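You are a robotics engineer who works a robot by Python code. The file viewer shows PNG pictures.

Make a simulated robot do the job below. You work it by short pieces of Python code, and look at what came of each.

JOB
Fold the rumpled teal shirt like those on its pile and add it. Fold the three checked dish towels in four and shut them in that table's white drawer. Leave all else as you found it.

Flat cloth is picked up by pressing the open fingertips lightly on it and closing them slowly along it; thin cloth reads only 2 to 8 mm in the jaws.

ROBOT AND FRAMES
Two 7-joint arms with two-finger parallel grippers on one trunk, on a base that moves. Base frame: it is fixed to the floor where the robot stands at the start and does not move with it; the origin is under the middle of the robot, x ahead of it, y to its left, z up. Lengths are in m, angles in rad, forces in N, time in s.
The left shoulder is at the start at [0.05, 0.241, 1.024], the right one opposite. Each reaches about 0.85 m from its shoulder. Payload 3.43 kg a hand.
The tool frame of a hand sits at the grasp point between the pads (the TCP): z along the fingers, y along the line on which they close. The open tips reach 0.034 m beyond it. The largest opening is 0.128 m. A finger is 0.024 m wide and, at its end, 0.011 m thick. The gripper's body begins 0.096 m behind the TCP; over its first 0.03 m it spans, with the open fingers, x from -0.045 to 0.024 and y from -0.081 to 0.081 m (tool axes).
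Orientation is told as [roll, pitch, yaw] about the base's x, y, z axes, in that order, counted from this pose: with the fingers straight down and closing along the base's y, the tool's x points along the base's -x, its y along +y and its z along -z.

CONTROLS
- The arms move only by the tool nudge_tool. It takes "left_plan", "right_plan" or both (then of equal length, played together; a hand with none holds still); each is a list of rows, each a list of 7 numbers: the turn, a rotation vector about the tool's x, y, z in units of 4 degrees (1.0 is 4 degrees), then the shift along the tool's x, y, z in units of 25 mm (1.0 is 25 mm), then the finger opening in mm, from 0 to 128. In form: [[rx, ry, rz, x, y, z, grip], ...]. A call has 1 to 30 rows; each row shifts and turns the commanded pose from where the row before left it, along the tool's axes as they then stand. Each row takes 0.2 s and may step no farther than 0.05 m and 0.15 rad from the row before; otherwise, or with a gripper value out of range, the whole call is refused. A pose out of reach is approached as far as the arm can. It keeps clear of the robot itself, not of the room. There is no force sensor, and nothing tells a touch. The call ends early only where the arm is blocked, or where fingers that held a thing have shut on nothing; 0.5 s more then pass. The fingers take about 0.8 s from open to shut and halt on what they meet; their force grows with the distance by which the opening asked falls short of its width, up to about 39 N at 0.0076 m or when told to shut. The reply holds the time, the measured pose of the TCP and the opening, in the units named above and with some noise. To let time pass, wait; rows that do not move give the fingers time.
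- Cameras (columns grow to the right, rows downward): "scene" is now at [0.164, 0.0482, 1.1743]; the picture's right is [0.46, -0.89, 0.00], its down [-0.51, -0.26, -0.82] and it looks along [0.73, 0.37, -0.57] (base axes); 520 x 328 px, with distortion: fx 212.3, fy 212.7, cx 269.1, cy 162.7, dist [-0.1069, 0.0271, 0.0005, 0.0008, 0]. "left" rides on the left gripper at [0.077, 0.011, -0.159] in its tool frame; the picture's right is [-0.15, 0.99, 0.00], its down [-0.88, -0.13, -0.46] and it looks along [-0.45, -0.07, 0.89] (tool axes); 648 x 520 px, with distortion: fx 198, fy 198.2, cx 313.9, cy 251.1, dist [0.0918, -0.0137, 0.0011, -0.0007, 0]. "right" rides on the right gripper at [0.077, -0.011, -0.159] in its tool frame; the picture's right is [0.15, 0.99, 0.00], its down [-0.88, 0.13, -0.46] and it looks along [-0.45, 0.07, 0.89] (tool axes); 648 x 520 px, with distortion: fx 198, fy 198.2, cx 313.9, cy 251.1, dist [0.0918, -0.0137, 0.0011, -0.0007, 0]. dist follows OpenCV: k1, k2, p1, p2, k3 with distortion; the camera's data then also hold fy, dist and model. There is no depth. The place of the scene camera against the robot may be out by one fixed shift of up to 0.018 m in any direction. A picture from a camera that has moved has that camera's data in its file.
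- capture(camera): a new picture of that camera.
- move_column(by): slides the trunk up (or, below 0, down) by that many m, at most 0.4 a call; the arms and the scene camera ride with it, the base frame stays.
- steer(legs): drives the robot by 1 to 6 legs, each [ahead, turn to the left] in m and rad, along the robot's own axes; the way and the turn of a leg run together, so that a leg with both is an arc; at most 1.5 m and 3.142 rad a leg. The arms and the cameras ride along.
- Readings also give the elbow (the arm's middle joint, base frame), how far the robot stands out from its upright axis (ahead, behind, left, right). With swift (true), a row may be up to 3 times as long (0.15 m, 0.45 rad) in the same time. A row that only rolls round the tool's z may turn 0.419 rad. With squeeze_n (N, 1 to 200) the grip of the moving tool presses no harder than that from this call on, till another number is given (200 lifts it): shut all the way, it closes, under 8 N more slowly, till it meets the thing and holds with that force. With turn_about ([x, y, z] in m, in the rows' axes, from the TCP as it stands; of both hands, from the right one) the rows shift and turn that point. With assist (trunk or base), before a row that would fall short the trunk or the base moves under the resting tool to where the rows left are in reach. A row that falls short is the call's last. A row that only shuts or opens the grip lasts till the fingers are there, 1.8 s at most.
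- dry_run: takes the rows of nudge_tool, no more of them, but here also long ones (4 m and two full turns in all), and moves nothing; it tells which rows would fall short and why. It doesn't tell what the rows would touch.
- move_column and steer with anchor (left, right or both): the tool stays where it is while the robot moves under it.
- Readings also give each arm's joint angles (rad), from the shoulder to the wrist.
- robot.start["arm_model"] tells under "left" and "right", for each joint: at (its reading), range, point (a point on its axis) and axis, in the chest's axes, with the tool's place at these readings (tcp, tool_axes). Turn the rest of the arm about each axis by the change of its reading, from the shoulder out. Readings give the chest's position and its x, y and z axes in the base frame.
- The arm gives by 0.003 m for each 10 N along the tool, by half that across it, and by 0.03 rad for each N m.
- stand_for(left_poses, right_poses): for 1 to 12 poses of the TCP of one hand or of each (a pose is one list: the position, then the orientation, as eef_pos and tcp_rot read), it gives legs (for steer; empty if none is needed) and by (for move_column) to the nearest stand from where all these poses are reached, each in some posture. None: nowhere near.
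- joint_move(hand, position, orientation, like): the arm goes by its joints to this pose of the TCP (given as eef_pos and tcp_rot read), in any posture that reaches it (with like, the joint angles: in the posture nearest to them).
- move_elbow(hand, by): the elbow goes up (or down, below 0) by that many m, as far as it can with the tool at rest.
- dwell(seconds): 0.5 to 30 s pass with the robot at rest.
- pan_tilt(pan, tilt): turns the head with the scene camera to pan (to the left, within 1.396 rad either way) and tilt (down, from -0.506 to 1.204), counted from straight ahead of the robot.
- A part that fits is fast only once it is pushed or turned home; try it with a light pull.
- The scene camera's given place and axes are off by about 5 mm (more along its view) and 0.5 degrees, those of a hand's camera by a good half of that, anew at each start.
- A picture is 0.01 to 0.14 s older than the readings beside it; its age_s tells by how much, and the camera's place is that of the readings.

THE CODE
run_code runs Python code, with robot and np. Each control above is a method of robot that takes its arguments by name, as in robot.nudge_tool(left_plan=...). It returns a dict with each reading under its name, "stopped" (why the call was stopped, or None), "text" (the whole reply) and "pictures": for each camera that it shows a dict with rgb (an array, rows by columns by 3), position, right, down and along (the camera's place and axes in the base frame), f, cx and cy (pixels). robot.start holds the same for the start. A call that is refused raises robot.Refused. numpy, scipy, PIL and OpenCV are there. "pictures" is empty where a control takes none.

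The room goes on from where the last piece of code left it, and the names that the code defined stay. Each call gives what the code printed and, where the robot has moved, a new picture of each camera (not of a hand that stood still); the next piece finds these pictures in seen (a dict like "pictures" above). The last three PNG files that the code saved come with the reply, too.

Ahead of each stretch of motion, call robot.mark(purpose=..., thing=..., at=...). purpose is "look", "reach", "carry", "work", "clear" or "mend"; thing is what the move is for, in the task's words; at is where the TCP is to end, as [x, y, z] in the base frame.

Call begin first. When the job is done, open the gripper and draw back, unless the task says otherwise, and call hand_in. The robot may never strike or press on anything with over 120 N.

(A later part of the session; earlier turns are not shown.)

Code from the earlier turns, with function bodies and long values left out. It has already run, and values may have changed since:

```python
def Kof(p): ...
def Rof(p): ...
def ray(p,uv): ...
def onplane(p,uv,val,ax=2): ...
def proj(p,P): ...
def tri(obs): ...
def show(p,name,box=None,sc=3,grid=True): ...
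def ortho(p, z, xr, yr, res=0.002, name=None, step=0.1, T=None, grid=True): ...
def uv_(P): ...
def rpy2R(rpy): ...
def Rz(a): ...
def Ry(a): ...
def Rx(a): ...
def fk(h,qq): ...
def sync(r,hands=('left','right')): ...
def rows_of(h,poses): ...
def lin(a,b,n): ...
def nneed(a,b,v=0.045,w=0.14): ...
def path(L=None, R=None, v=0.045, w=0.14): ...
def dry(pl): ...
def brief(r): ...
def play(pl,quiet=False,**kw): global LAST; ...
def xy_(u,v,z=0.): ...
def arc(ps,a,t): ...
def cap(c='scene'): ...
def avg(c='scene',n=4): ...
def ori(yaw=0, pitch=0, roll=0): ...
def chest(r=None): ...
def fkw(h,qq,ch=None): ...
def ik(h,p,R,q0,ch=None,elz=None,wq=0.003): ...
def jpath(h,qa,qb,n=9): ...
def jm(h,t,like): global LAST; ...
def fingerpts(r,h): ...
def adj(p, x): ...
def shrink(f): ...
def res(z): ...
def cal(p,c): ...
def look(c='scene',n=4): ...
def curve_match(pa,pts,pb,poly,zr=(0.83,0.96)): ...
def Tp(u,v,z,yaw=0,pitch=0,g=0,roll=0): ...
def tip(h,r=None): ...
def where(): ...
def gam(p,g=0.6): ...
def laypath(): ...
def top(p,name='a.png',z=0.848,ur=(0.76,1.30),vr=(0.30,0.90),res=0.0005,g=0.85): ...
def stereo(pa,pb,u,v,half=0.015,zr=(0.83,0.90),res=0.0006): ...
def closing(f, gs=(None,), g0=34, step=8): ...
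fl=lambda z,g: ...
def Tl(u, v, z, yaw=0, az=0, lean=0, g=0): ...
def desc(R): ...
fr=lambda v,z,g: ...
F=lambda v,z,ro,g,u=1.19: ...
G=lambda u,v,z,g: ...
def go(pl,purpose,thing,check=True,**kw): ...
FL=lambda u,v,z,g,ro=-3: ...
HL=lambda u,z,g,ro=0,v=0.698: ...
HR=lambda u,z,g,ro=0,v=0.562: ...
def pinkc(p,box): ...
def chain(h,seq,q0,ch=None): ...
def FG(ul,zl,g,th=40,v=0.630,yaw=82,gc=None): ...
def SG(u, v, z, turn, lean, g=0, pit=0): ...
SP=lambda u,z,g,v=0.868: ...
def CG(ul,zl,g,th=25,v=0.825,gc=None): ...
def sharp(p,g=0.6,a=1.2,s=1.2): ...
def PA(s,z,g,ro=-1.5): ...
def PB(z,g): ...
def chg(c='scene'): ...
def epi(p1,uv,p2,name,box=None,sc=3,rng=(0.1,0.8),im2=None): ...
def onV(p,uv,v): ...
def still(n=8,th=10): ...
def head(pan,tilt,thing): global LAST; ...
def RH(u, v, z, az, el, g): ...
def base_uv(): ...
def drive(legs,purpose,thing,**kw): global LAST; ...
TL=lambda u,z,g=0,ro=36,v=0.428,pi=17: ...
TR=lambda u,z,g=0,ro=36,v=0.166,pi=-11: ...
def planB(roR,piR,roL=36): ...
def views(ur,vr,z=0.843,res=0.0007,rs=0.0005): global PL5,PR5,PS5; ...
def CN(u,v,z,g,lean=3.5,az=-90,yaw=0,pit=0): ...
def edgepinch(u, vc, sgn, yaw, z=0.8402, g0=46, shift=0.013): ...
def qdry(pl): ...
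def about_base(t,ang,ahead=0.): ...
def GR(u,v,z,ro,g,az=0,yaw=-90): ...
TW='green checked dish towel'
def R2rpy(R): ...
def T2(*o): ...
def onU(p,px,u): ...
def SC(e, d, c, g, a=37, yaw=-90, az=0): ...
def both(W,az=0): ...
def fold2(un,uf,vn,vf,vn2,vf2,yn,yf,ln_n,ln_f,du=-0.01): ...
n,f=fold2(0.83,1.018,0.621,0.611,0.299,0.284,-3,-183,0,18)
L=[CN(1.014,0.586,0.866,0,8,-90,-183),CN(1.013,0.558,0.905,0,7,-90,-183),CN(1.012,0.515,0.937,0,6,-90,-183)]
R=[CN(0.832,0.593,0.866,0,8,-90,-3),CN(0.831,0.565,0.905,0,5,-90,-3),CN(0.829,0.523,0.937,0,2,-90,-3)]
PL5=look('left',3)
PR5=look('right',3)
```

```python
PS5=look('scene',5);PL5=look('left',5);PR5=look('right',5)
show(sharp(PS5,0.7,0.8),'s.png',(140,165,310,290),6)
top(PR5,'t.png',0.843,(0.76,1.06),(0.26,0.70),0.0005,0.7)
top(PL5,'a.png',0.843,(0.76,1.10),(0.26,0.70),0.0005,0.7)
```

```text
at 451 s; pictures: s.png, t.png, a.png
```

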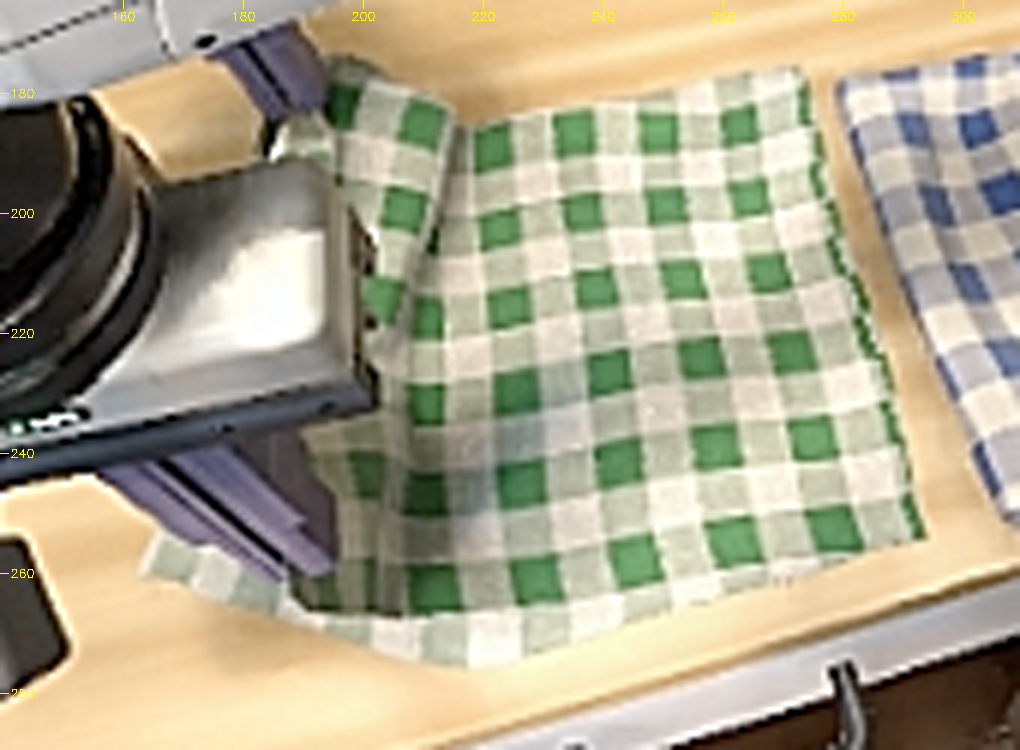

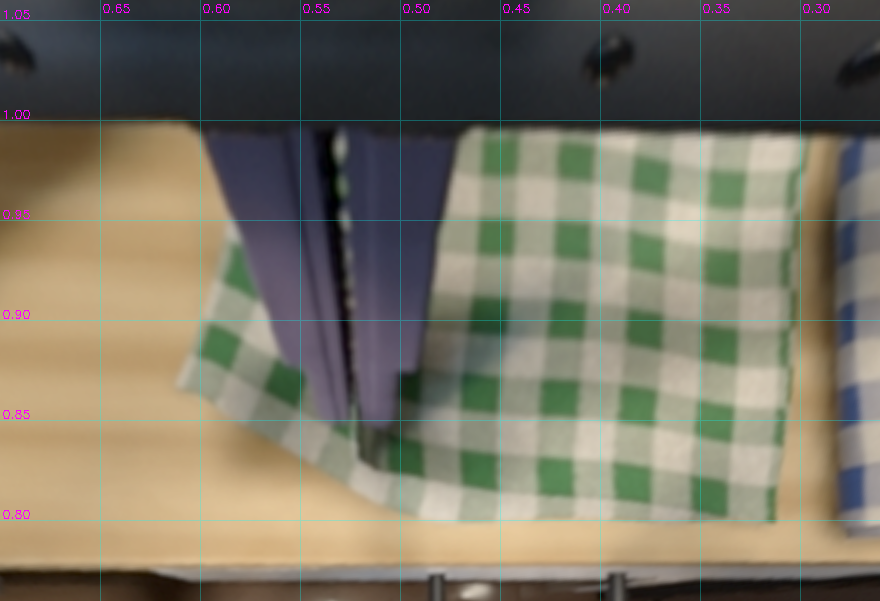

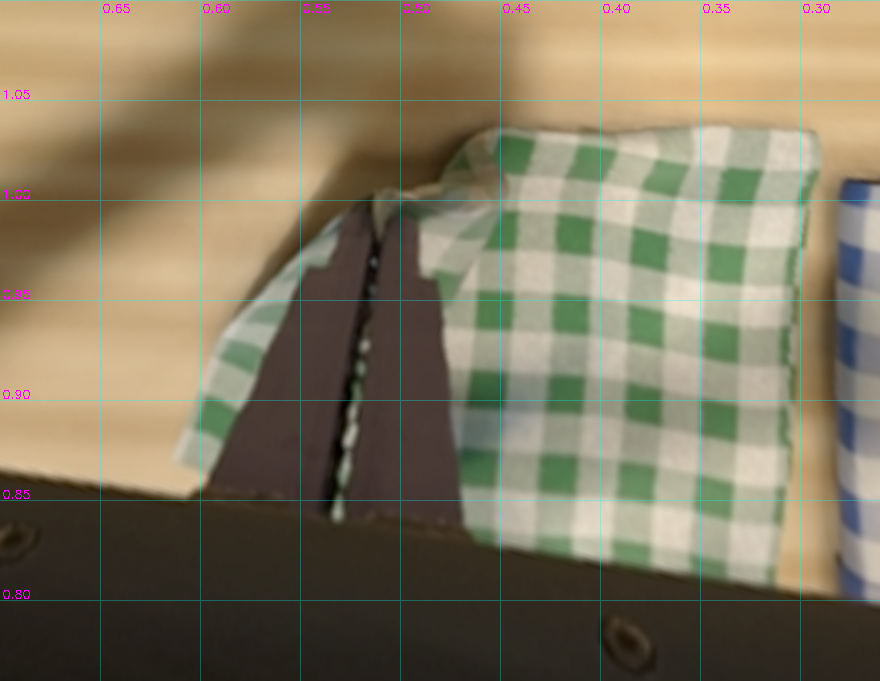

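```python
L=[CN(1.013,0.558,0.908,0,7,-90,-183),CN(1.013,0.588,0.868,0,7,-90,-183),CN(1.012,0.594,0.852,0,7,-90,-183)]
R=[CN(0.830,0.535,0.925,0,3,-90,-3),CN(0.831,0.55,0.905,0,3,-90,-3),CN(0.831,0.556,0.895,0,3,-90,-3)]
go(path(L=L,R=R,v=[0.02,0.018,0.01]),'mend',TW)
PS5=look('scene',5);PL5=look('left',5);PR5=look('right',5)
show(sharp(PS5,0.7,0.8),'s.png',(140,165,310,290),6)
top(PR5,'t.png',0.843,(0.76,1.06),(0.26,0.70),0.0005,0.7)
top(PL5,'a.png',0.843,(0.76,1.10),(0.26,0.70),0.0005,0.7)
```

```text
DRY 8 every row is in reach
t 453.2 stopped None base [0.4694, 0.4863, 0.215] chest z 1.2204 out [0.61, 0.28, 0.43, 0.3]
  left [0.9454 0.6951 0.8859] [ 0.124  0.    -3.093] gap 0.0023 err mm [-1.8 -1.1  0.2] 0.007 q [1.518, 0.461, -1.813, 1.424, 1.653, -1.213, -2.363] el [0.72, 0.908, 1.2]
  right [0.7716 0.6381 0.9276] [-0.051 -0.009  0.045] gap 0.0026 err mm [ 0.4  0.1 -1.4] 0.007 q [1.339, -0.065, -1.545, 1.651, 1.351, -1.679, 1.873] el [0.853, 0.361, 1.15]
left tip [1.0099 0.593  0.8522] elbow [0.8071 0.8316 1.2   ]
right tip [0.8317 0.5561 0.8936] elbow [0.8848 0.274  1.15  ]
at 453 s; pictures: scene, right, left, s.png, t.png, a.png
```

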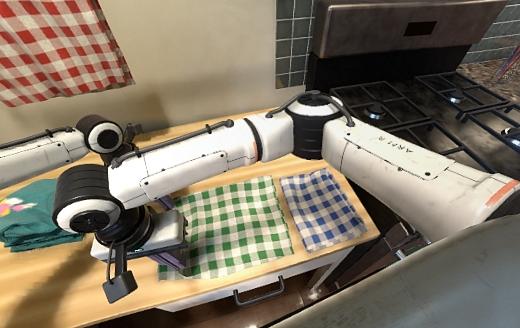

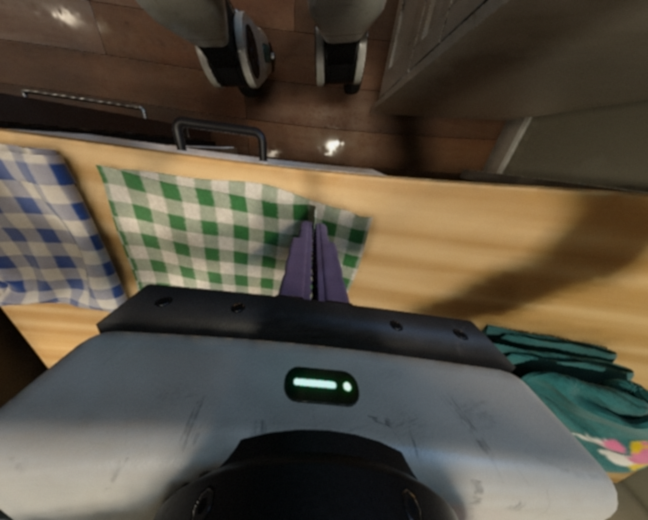

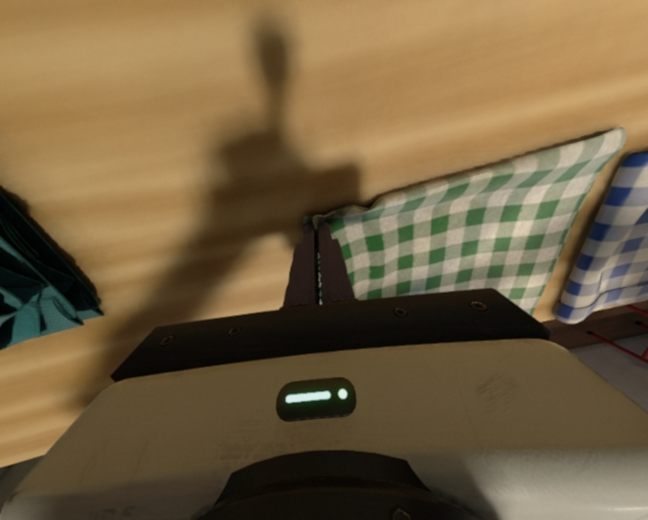

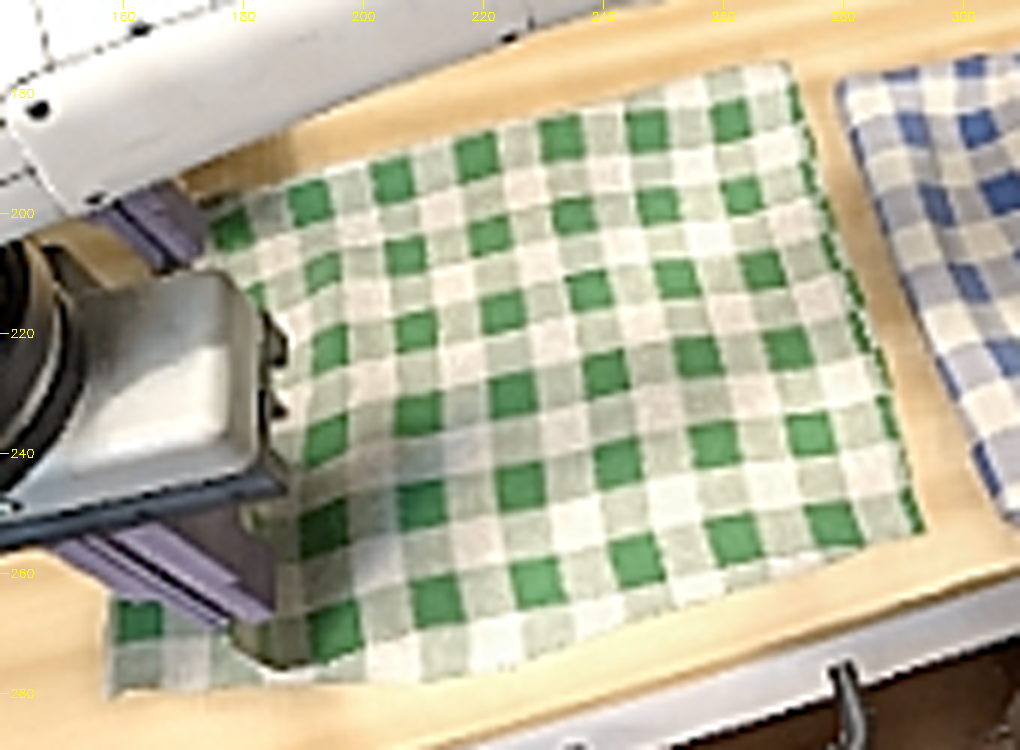

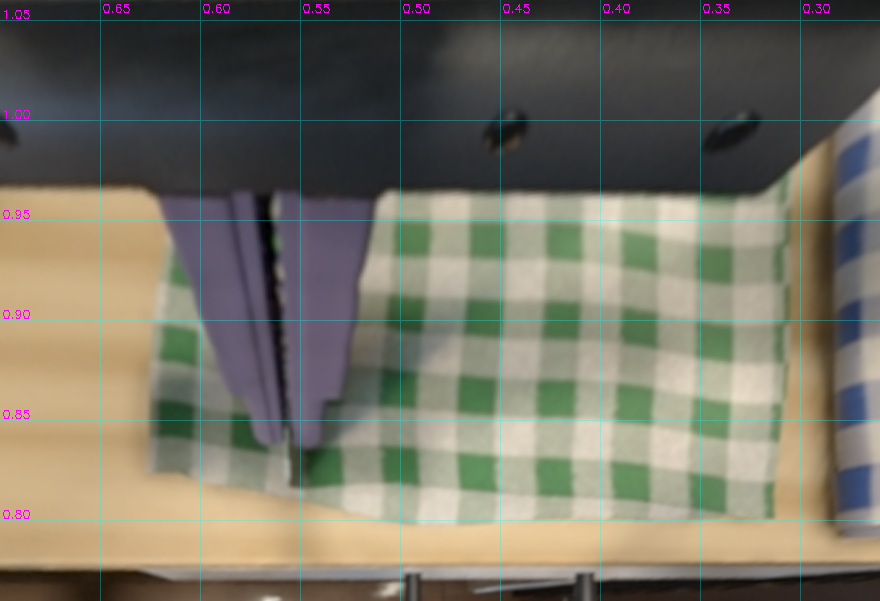

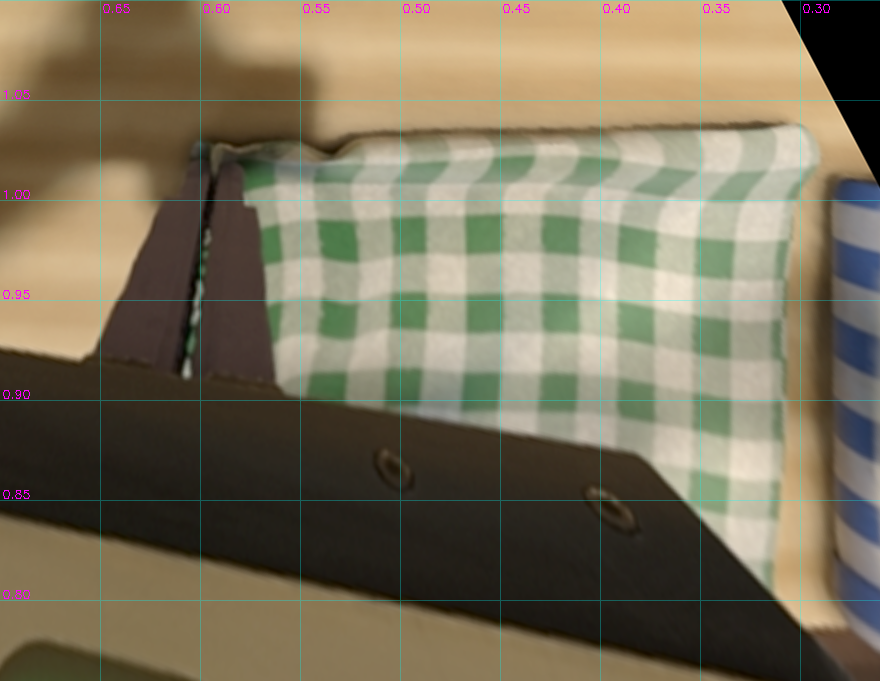

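```python
R=[CN(0.838,0.575,0.868,0,0,-90,-3),CN(0.842,0.582,0.850,0,3,90,-3),CN(0.842,0.589,0.8495,16,6,90,-3),CN(0.842,0.595,0.8495,29,6,90,-3),CN(0.842,0.5985,0.8495,37,5,90,-3)]
go(path(R=R,v=[0.018,0.012,0.01,0.01,0.01]),'mend',TW)
PR5=look('right',5)
show(sharp(PR5,0.6,0.6),'r.png',(255,180,375,300),8)
top(PR5,'t.png',0.843,(0.78,0.92),(0.52,0.68),0.0002,0.7)
```

```text
DRY 7 every row is in reach
t 455.0 stopped None base [0.4694, 0.4863, 0.215] chest z 1.2203 out [0.61, 0.28, 0.43, 0.3]
  left [0.9469 0.6955 0.886 ] [ 0.12   0.009 -3.091] gap 0.0023 err mm [-0.3 -0.7  0.3] 0.004 q [1.518, 0.459, -1.815, 1.424, 1.646, -1.21, -2.358] el [0.72, 0.908, 1.201]
  right [0.777  0.6768 0.8826] [0.085 0.009 0.047] gap 0.0374 err mm [-1.3  0.2 -0.8] 0.005 q [1.239, -0.077, -1.578, 1.559, 1.229, -1.499, 1.799] el [0.843, 0.363, 1.12]
left tip [1.0117 0.5934 0.8522] elbow [0.8071 0.8316 1.201 ]
right tip [0.8405 0.5987 0.8487] elbow [0.875 0.277 1.12 ]
at 455 s; pictures: scene, right, r.png, t.png
```

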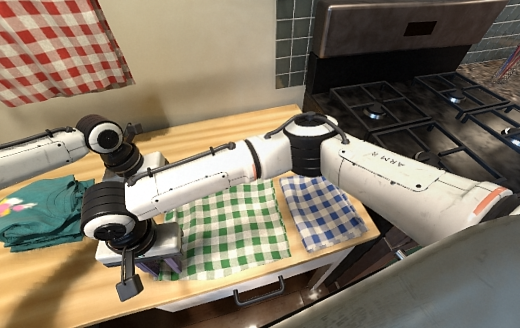

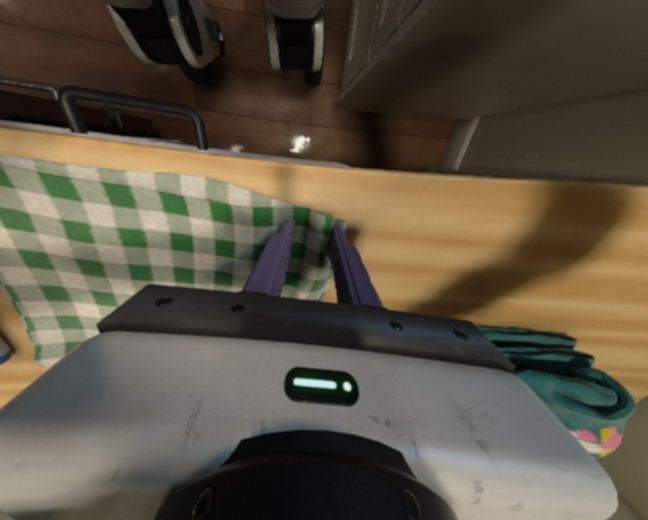

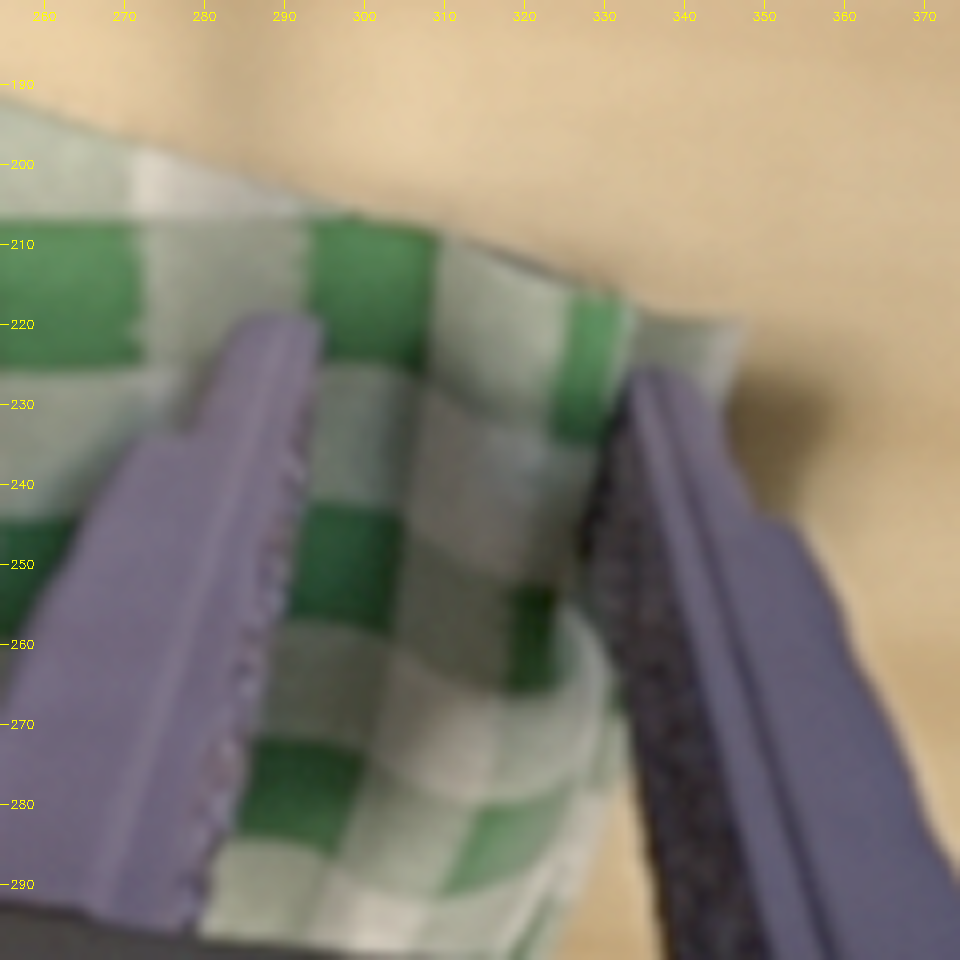

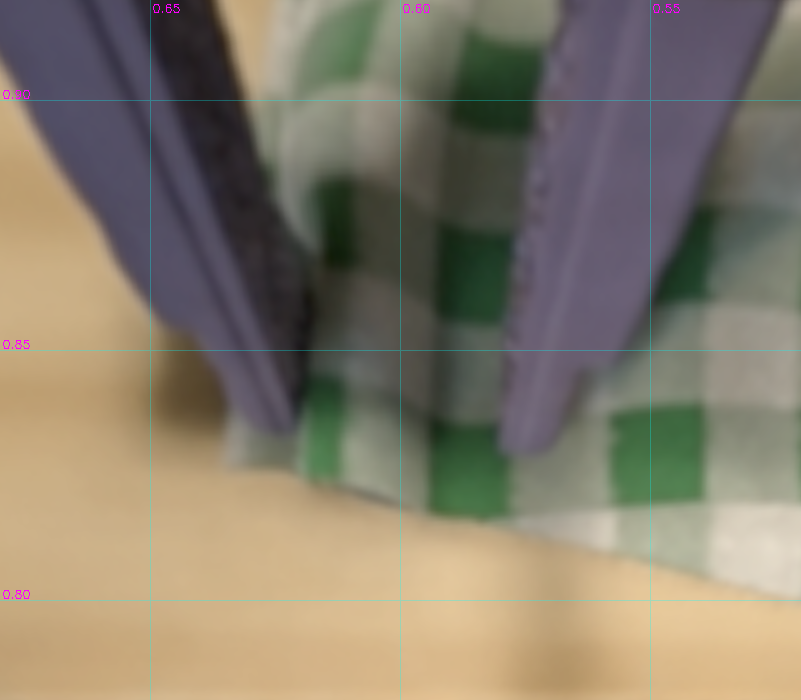

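```python
R=[CN(0.843,0.6005,0.846,41,0,-90,-3),CN(0.843,0.6005,0.8397,41,2,-90,-3)]
for g in (35,29,23,17,11,0):
    R.append(CN(0.843,0.6005-0.011*(41-g)/41,0.8397,g,min(5,2*52/(g+11)),-90,-3))
R.append(R[-1])
go(path(R=R,v=0.007),'mend',TW)
PR5=look('right',5)
show(sharp(PR5,0.6,0.6),'r.png',(255,180,375,300),8)
```

```text
DRY 9 every row is in reach
t 456.9 stopped None base [0.4694, 0.4863, 0.215] chest z 1.2203 out [0.61, 0.28, 0.43, 0.3]
  left [0.9465 0.6954 0.8857] [ 0.12   0.009 -3.091] gap 0.0023 err mm [-0.7 -0.8 -0. ] 0.004 q [1.518, 0.461, -1.815, 1.426, 1.644, -1.208, -2.358] el [0.72, 0.908, 1.2]
  right [0.778  0.6751 0.8764] [-0.084 -0.007  0.051] gap 0.0026 err mm [-1.6  1.4  2.8] 0.005 q [1.26, -0.204, -1.613, 1.384, 1.278, -1.62, 1.765] el [0.829, 0.399, 1.128]
left tip [1.0113 0.5934 0.8519] elbow [0.8071 0.8316 1.2   ]
right tip [0.8416 0.5912 0.8425] elbow [0.8647 0.3142 1.128 ]
at 457 s; pictures: scene, right, r.png
```

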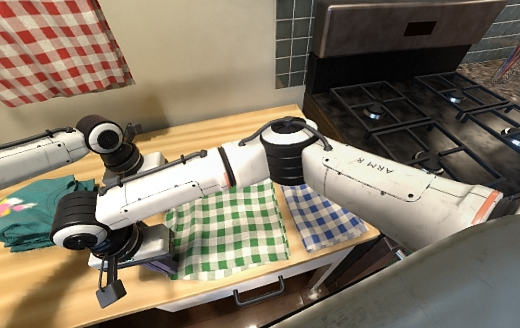

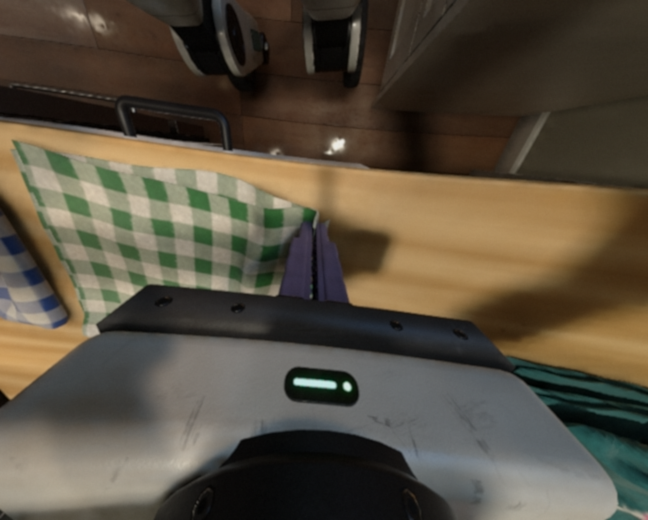

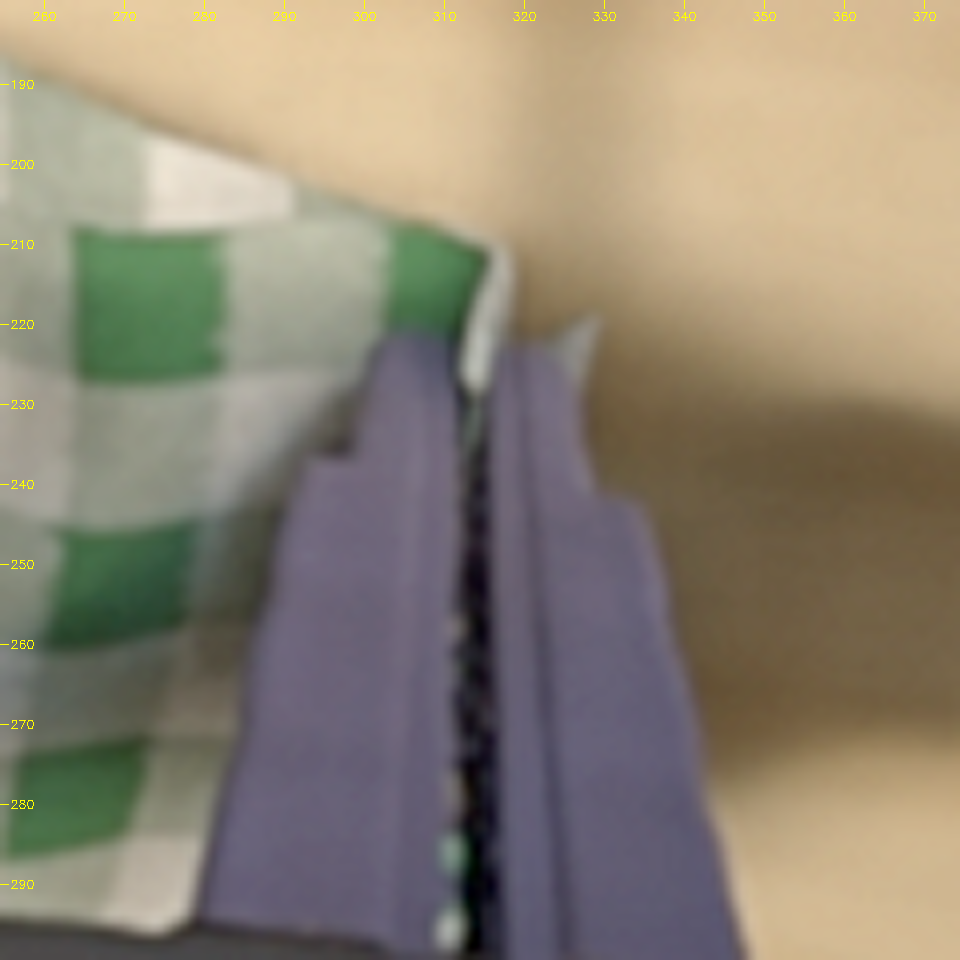

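```python
L=[CN(1.013,0.588,0.868,0,7,-90,-183),CN(1.013,0.568,0.897,0,7,-90,-183)]
R=[CN(0.839,0.586,0.866,0,5,-90,-3),CN(0.833,0.567,0.896,0,4,-90,-3)]
go(path(L=L,R=R,v=[0.013,0.018]),'work',TW)
PL5=look('left',3);PR5=look('right',3);PS5=look('scene',3)
show(gam(PL5,0.6),'l.png',(255,150,455,300),5);show(gam(PR5,0.6),'r.png',(225,170,385,300),6);show(sharp(PS5,0.7,0.8),'s.png',(140,165,310,290),6)
```

```text
DRY 6 every row is in reach
t 458.6 stopped None base [0.4694, 0.4863, 0.215] chest z 1.2203 out [0.61, 0.28, 0.42, 0.3]
  left [0.9502 0.6695 0.9302] [ 0.119  0.007 -3.091] gap 0.002 err mm [-0.6 -0.9 -0.5] 0.004 q [1.581, 0.415, -1.763, 1.438, 1.681, -1.292, -2.302] el [0.729, 0.896, 1.219]
  right [0.771  0.6492 0.9296] [-0.073 -0.002  0.049] gap 0.0026 err mm [-1.  -0.5 -0.3] 0.004 q [1.321, -0.117, -1.52, 1.58, 1.342, -1.721, 1.845] el [0.846, 0.376, 1.146]
left tip [1.0123 0.5673 0.8964] elbow [0.8148 0.8187 1.219 ]
right tip [0.8319 0.5665 0.8957] elbow [0.8793 0.2897 1.146 ]
at 459 s; pictures: scene, right, left, l.png, r.png, s.png
```

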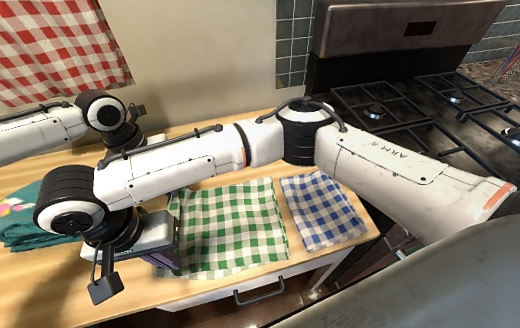

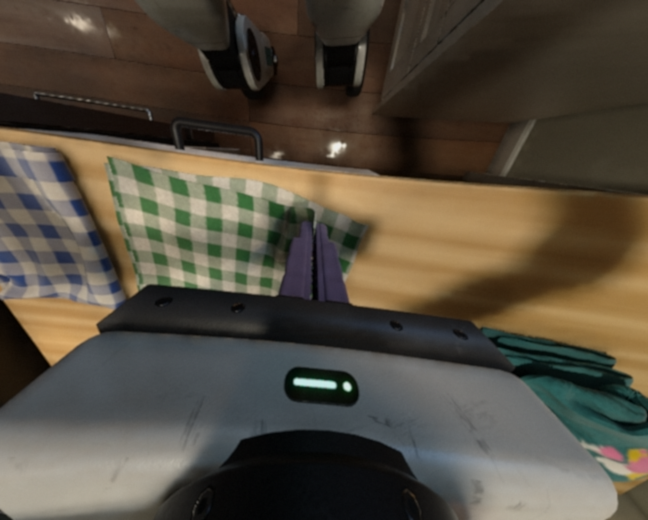

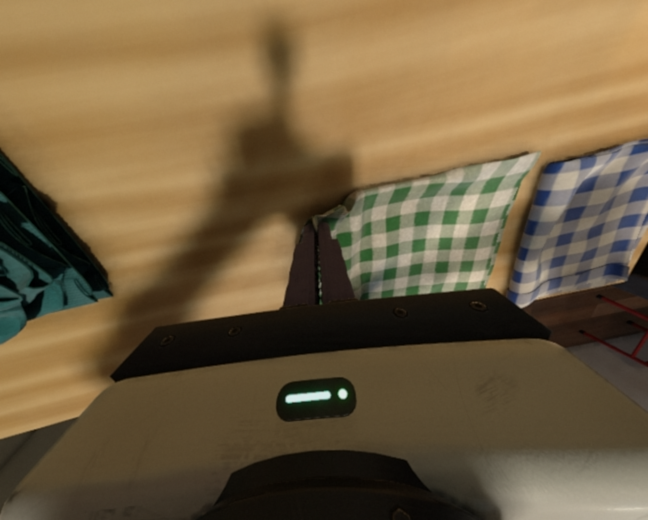

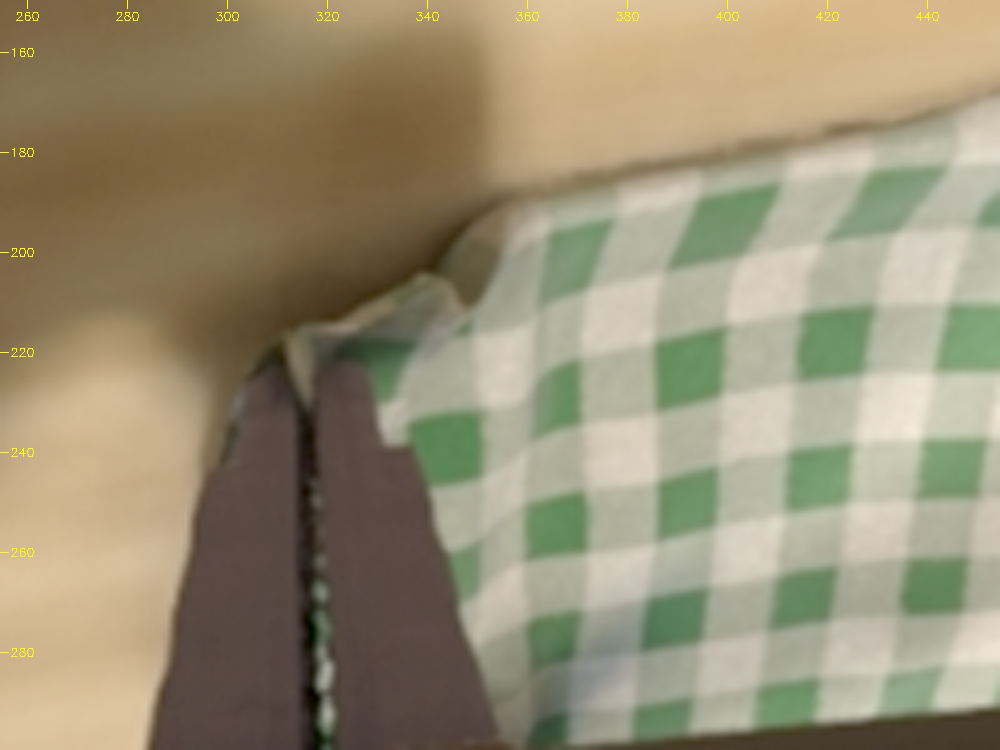

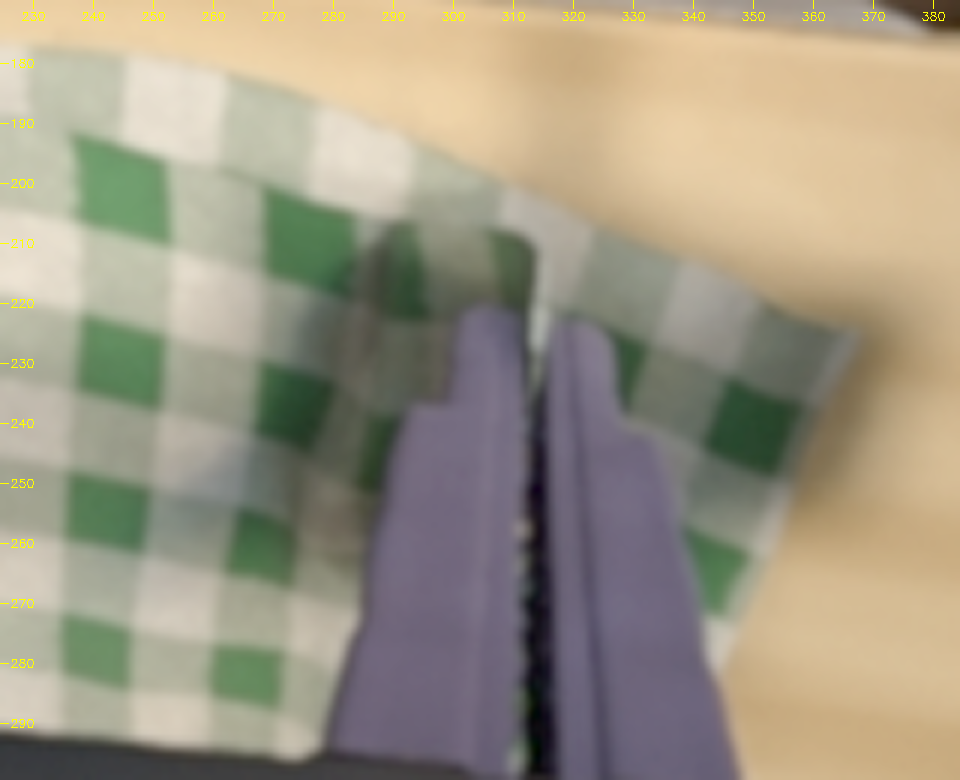

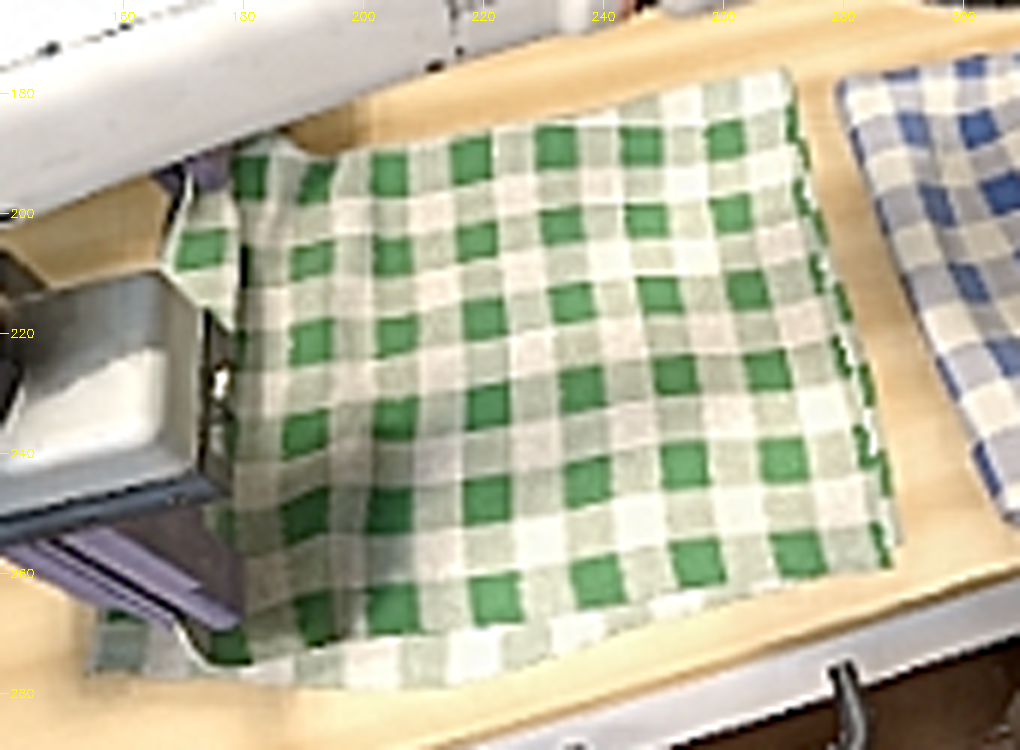

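```python
top(PR5,'a.png',0.842,(0.78,0.92),(0.52,0.68),0.0002,0.7)
R=[CN(0.845,0.572,0.868,0,0,-90,-6),CN(0.851,0.574,0.851,0,3,90,-6),CN(0.851,0.582,0.851,18,5,90,-6),CN(0.851,0.591,0.851,36,5,90,-6),CN(0.851,0.600,0.851,54,4,90,-6)]
L=[CN(1.014,0.58,0.882,0,7,-90,-183),CN(1.016,0.588,0.868,0,7,-90,-183),None,None,None]
go(path(L=L,R=R,v=[0.018,0.012,0.012,0.012,0.012]),'mend',TW)
PR5=look('right',5)
show(sharp(PR5,0.6,0.6),'r.png',(255,180,375,300),8)
top(PR5,'t.png',0.842,(0.78,0.92),(0.52,0.68),0.0002,0.7)
```

```text
DRY 7 every row is in reach
t 460.4 stopped None base [0.4694, 0.4863, 0.215] chest z 1.2203 out [0.62, 0.28, 0.43, 0.3]
  left [0.9513 0.6902 0.901 ] [ 0.119  0.007 -3.091] gap 0.002 err mm [-0.5 -0.4 -0.7] 0.004 q [1.527, 0.447, -1.777, 1.415, 1.646, -1.251, -2.353] el [0.723, 0.905, 1.2041]
  right [0.7854 0.6792 0.8848] [ 0.068  0.004 -0.003] gap 0.0545 err mm [-1.7 -0.4 -0.1] 0.004 q [1.223, -0.093, -1.546, 1.518, 1.21, -1.539, 1.815] el [0.84, 0.367, 1.116]
left tip [1.0155 0.5877 0.8672] elbow [0.8097 0.8283 1.2041]
right tip [0.8494 0.5997 0.8509] elbow [0.8724 0.2813 1.116 ]
at 460 s; pictures: scene, right, left, a.png, r.png, t.png
```

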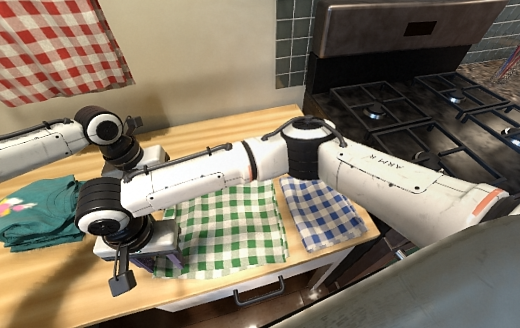

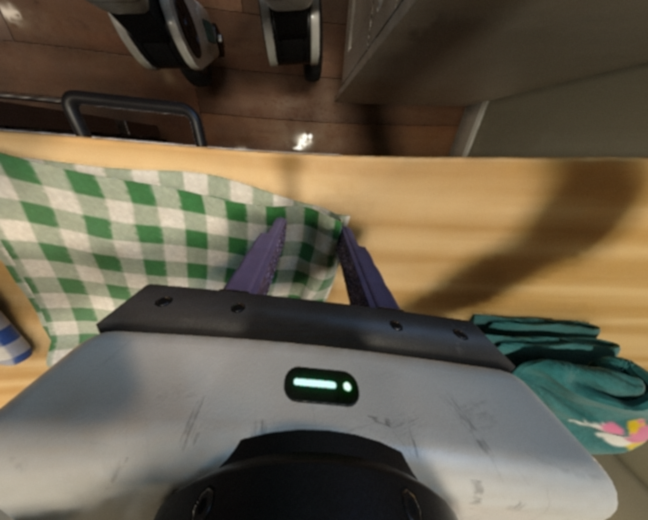

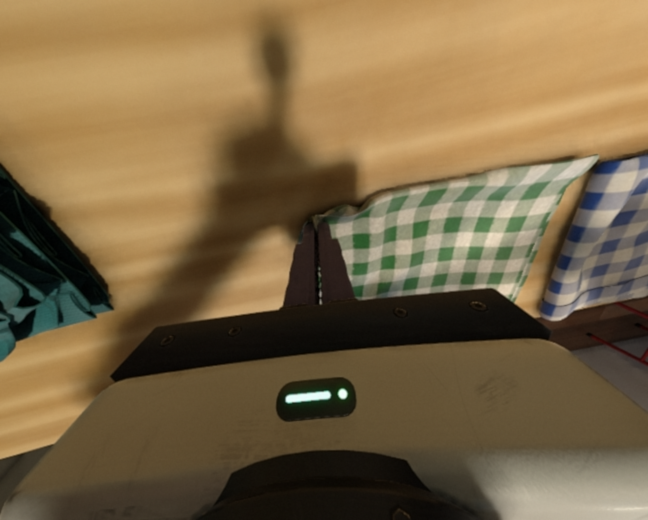

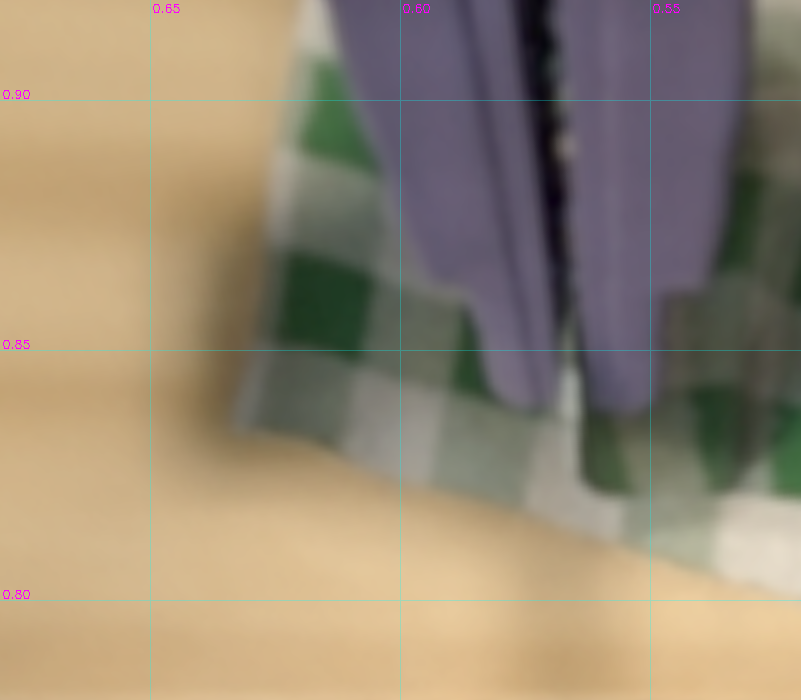

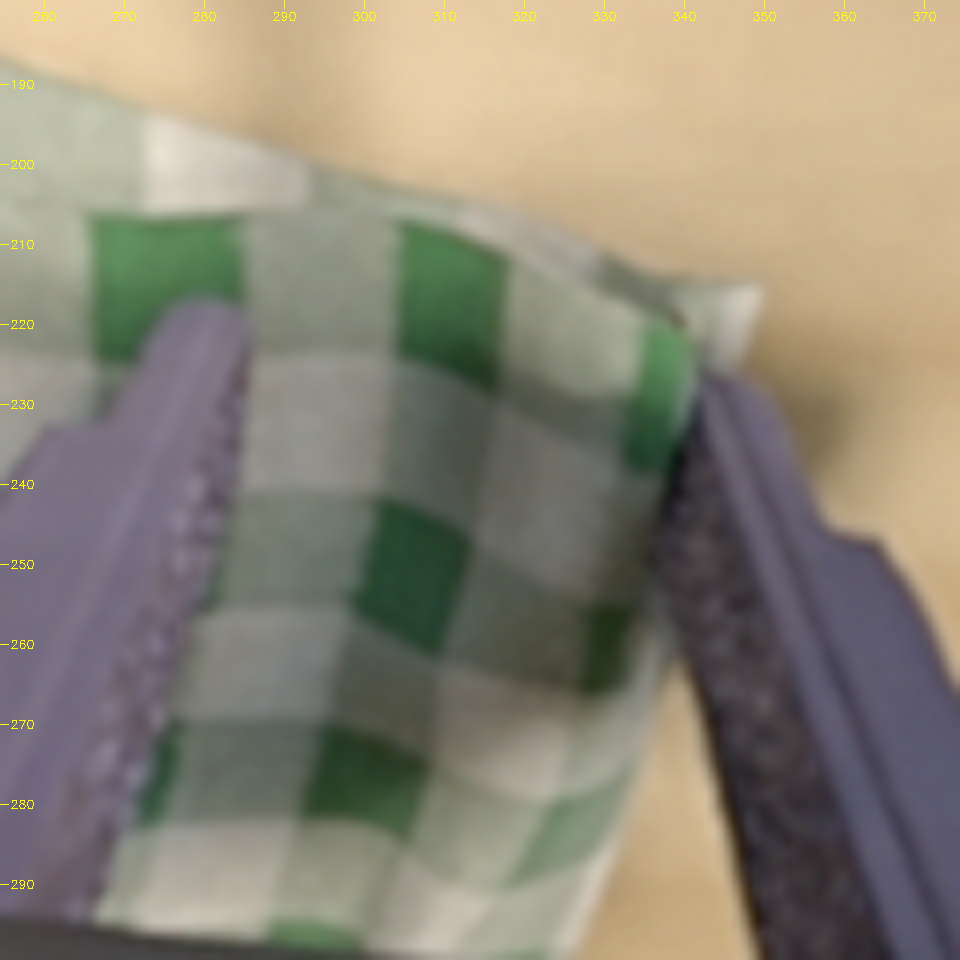

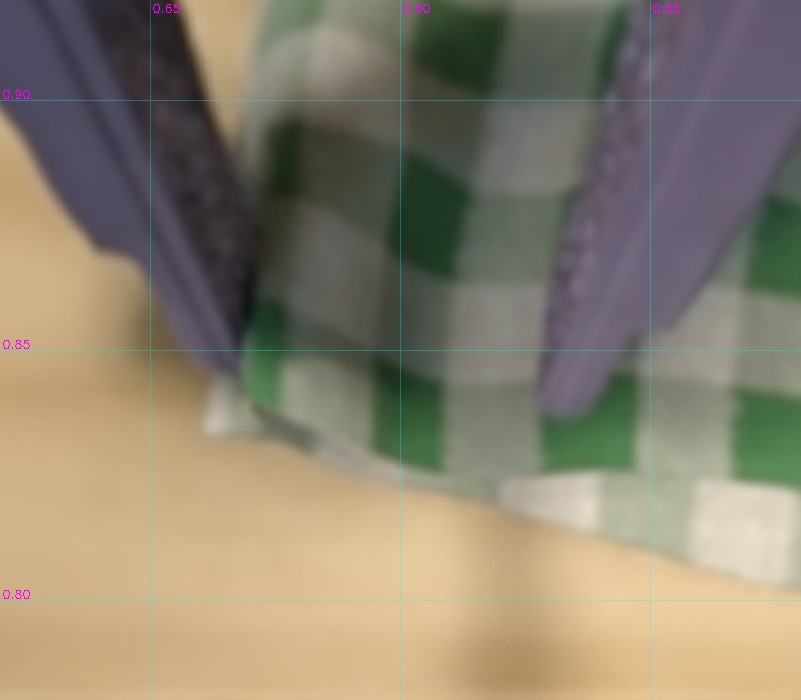

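```python
R=[CN(0.853,0.600,0.845,54,0,-90,-6),CN(0.853,0.600,0.8385,54,0.9,-90,-6),CN(0.853,0.600,0.8385,54,0.9,-90,-6)]
for g in (48,42,36,30,24,18,12,0):
    R.append(CN(0.853,0.600-0.024*(54-g)/54,0.8385,g,min(2,0.9*65/(g+11)),-90,-6))
R.append(R[-1])
go(path(R=R,v=0.007),'mend',TW)
PR5=look('right',5)
show(sharp(PR5,0.6,0.6),'r.png',(255,180,375,300),8)
```

```text
DRY 12 every row is in reach
t 463.0 stopped None base [0.4694, 0.4863, 0.215] chest z 1.2203 out [0.62, 0.28, 0.43, 0.3]
  left [0.9511 0.69   0.9013] [ 0.119  0.009 -3.091] gap 0.002 err mm [-0.7 -0.6 -0.4] 0.005 q [1.527, 0.447, -1.777, 1.415, 1.646, -1.251, -2.353] el [0.723, 0.905, 1.203]
  right [0.79   0.6613 0.8761] [-0.031 -0.007 -0.005] gap 0.0052 err mm [-1.1  1.8  3.6] 0.005 q [1.227, -0.11, -1.571, 1.477, 1.229, -1.607, 1.805] el [0.838, 0.372, 1.117]
left tip [1.0153 0.5876 0.8675] elbow [0.8097 0.8283 1.203 ]
right tip [0.8522 0.5781 0.8421] elbow [0.871  0.2865 1.117 ]
at 463 s; pictures: scene, right, r.png
```

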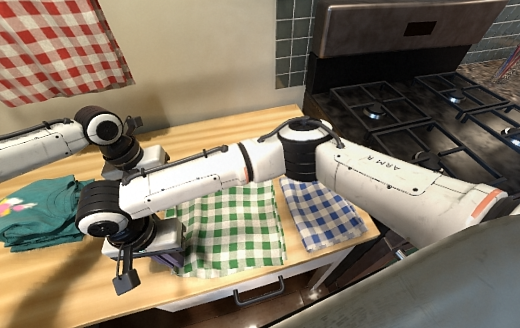

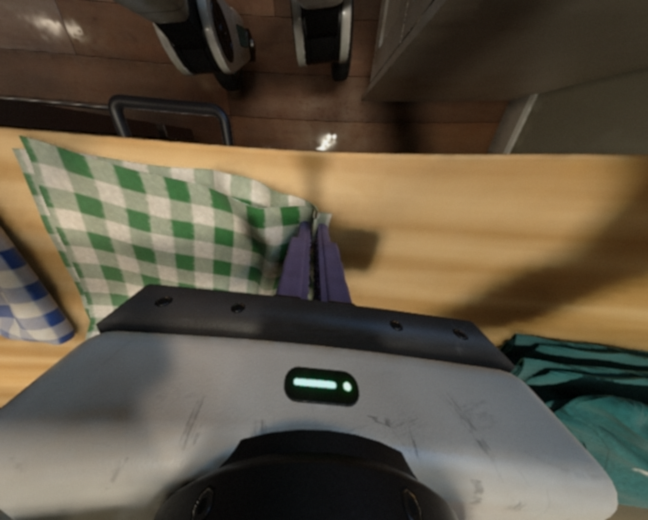

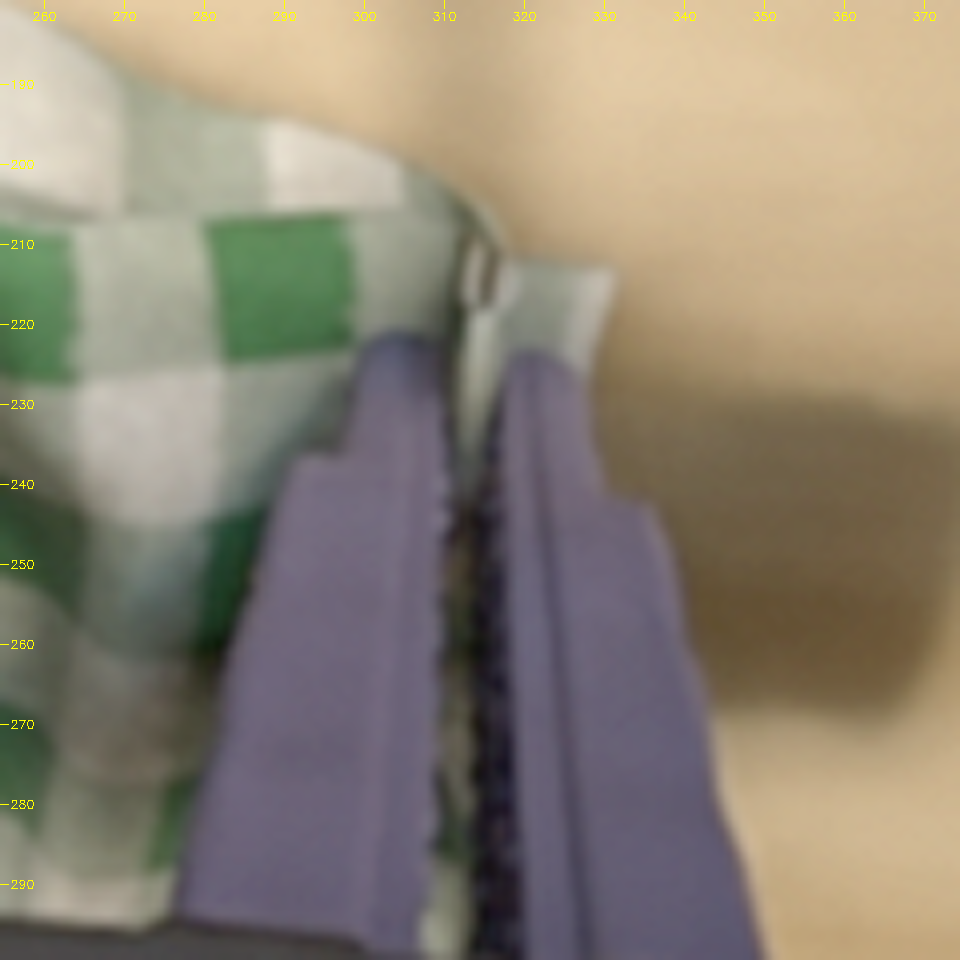

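```python
L=[CN(1.016,0.58,0.882,0,7,-90,-183),CN(1.015,0.555,0.915,0,7,-90,-183),CN(1.014,0.51,0.945,0,8,-90,-183)]
R=[CN(0.85,0.573,0.862,0,2,-90,-6),CN(0.843,0.552,0.897,0,2,-90,-5),CN(0.837,0.508,0.922,0,0,-90,-3)]
go(path(L=L,R=R,v=[0.012,0.018,0.02]),'work',TW)
PL5=look('left',3);PR5=look('right',3);PS5=look('scene',3)
show(sharp(PS5,0.7,0.8),'s.png',(140,165,310,290),6)
top(PR5,'t.png',0.843,(0.76,1.06),(0.26,0.70),0.0005,0.7)
top(PL5,'a.png',0.843,(0.76,1.10),(0.26,0.70),0.0005,0.7)
```

```text
DRY 8 every row is in reach
t 465.3 stopped None base [0.4694, 0.4864, 0.215] chest z 1.2203 out [0.61, 0.28, 0.38, 0.32]
  left [0.957  0.6129 0.9785] [ 0.143  0.009 -3.093] gap 0.002 err mm [-0.5 -0.5 -0.2] 0.004 q [1.62, 0.293, -1.67, 1.388, 1.714, -1.377, -2.229] el [0.747, 0.863, 1.233]
  right [0.7818 0.589  0.9559] [-0.003 -0.002  0.047] gap 0.0046 err mm [-0.3 -0.  -0.1] 0.004 q [1.306, 0.12, -1.424, 1.869, 1.347, -1.758, 1.876] el [0.865, 0.305, 1.142]
left tip [1.0135 0.5094 0.9448] elbow [0.8294 0.7841 1.233 ]
right tip [0.8368 0.5079 0.9219] elbow [0.8911 0.2171 1.142 ]
at 465 s; pictures: scene, right, left, s.png, t.png, a.png
```

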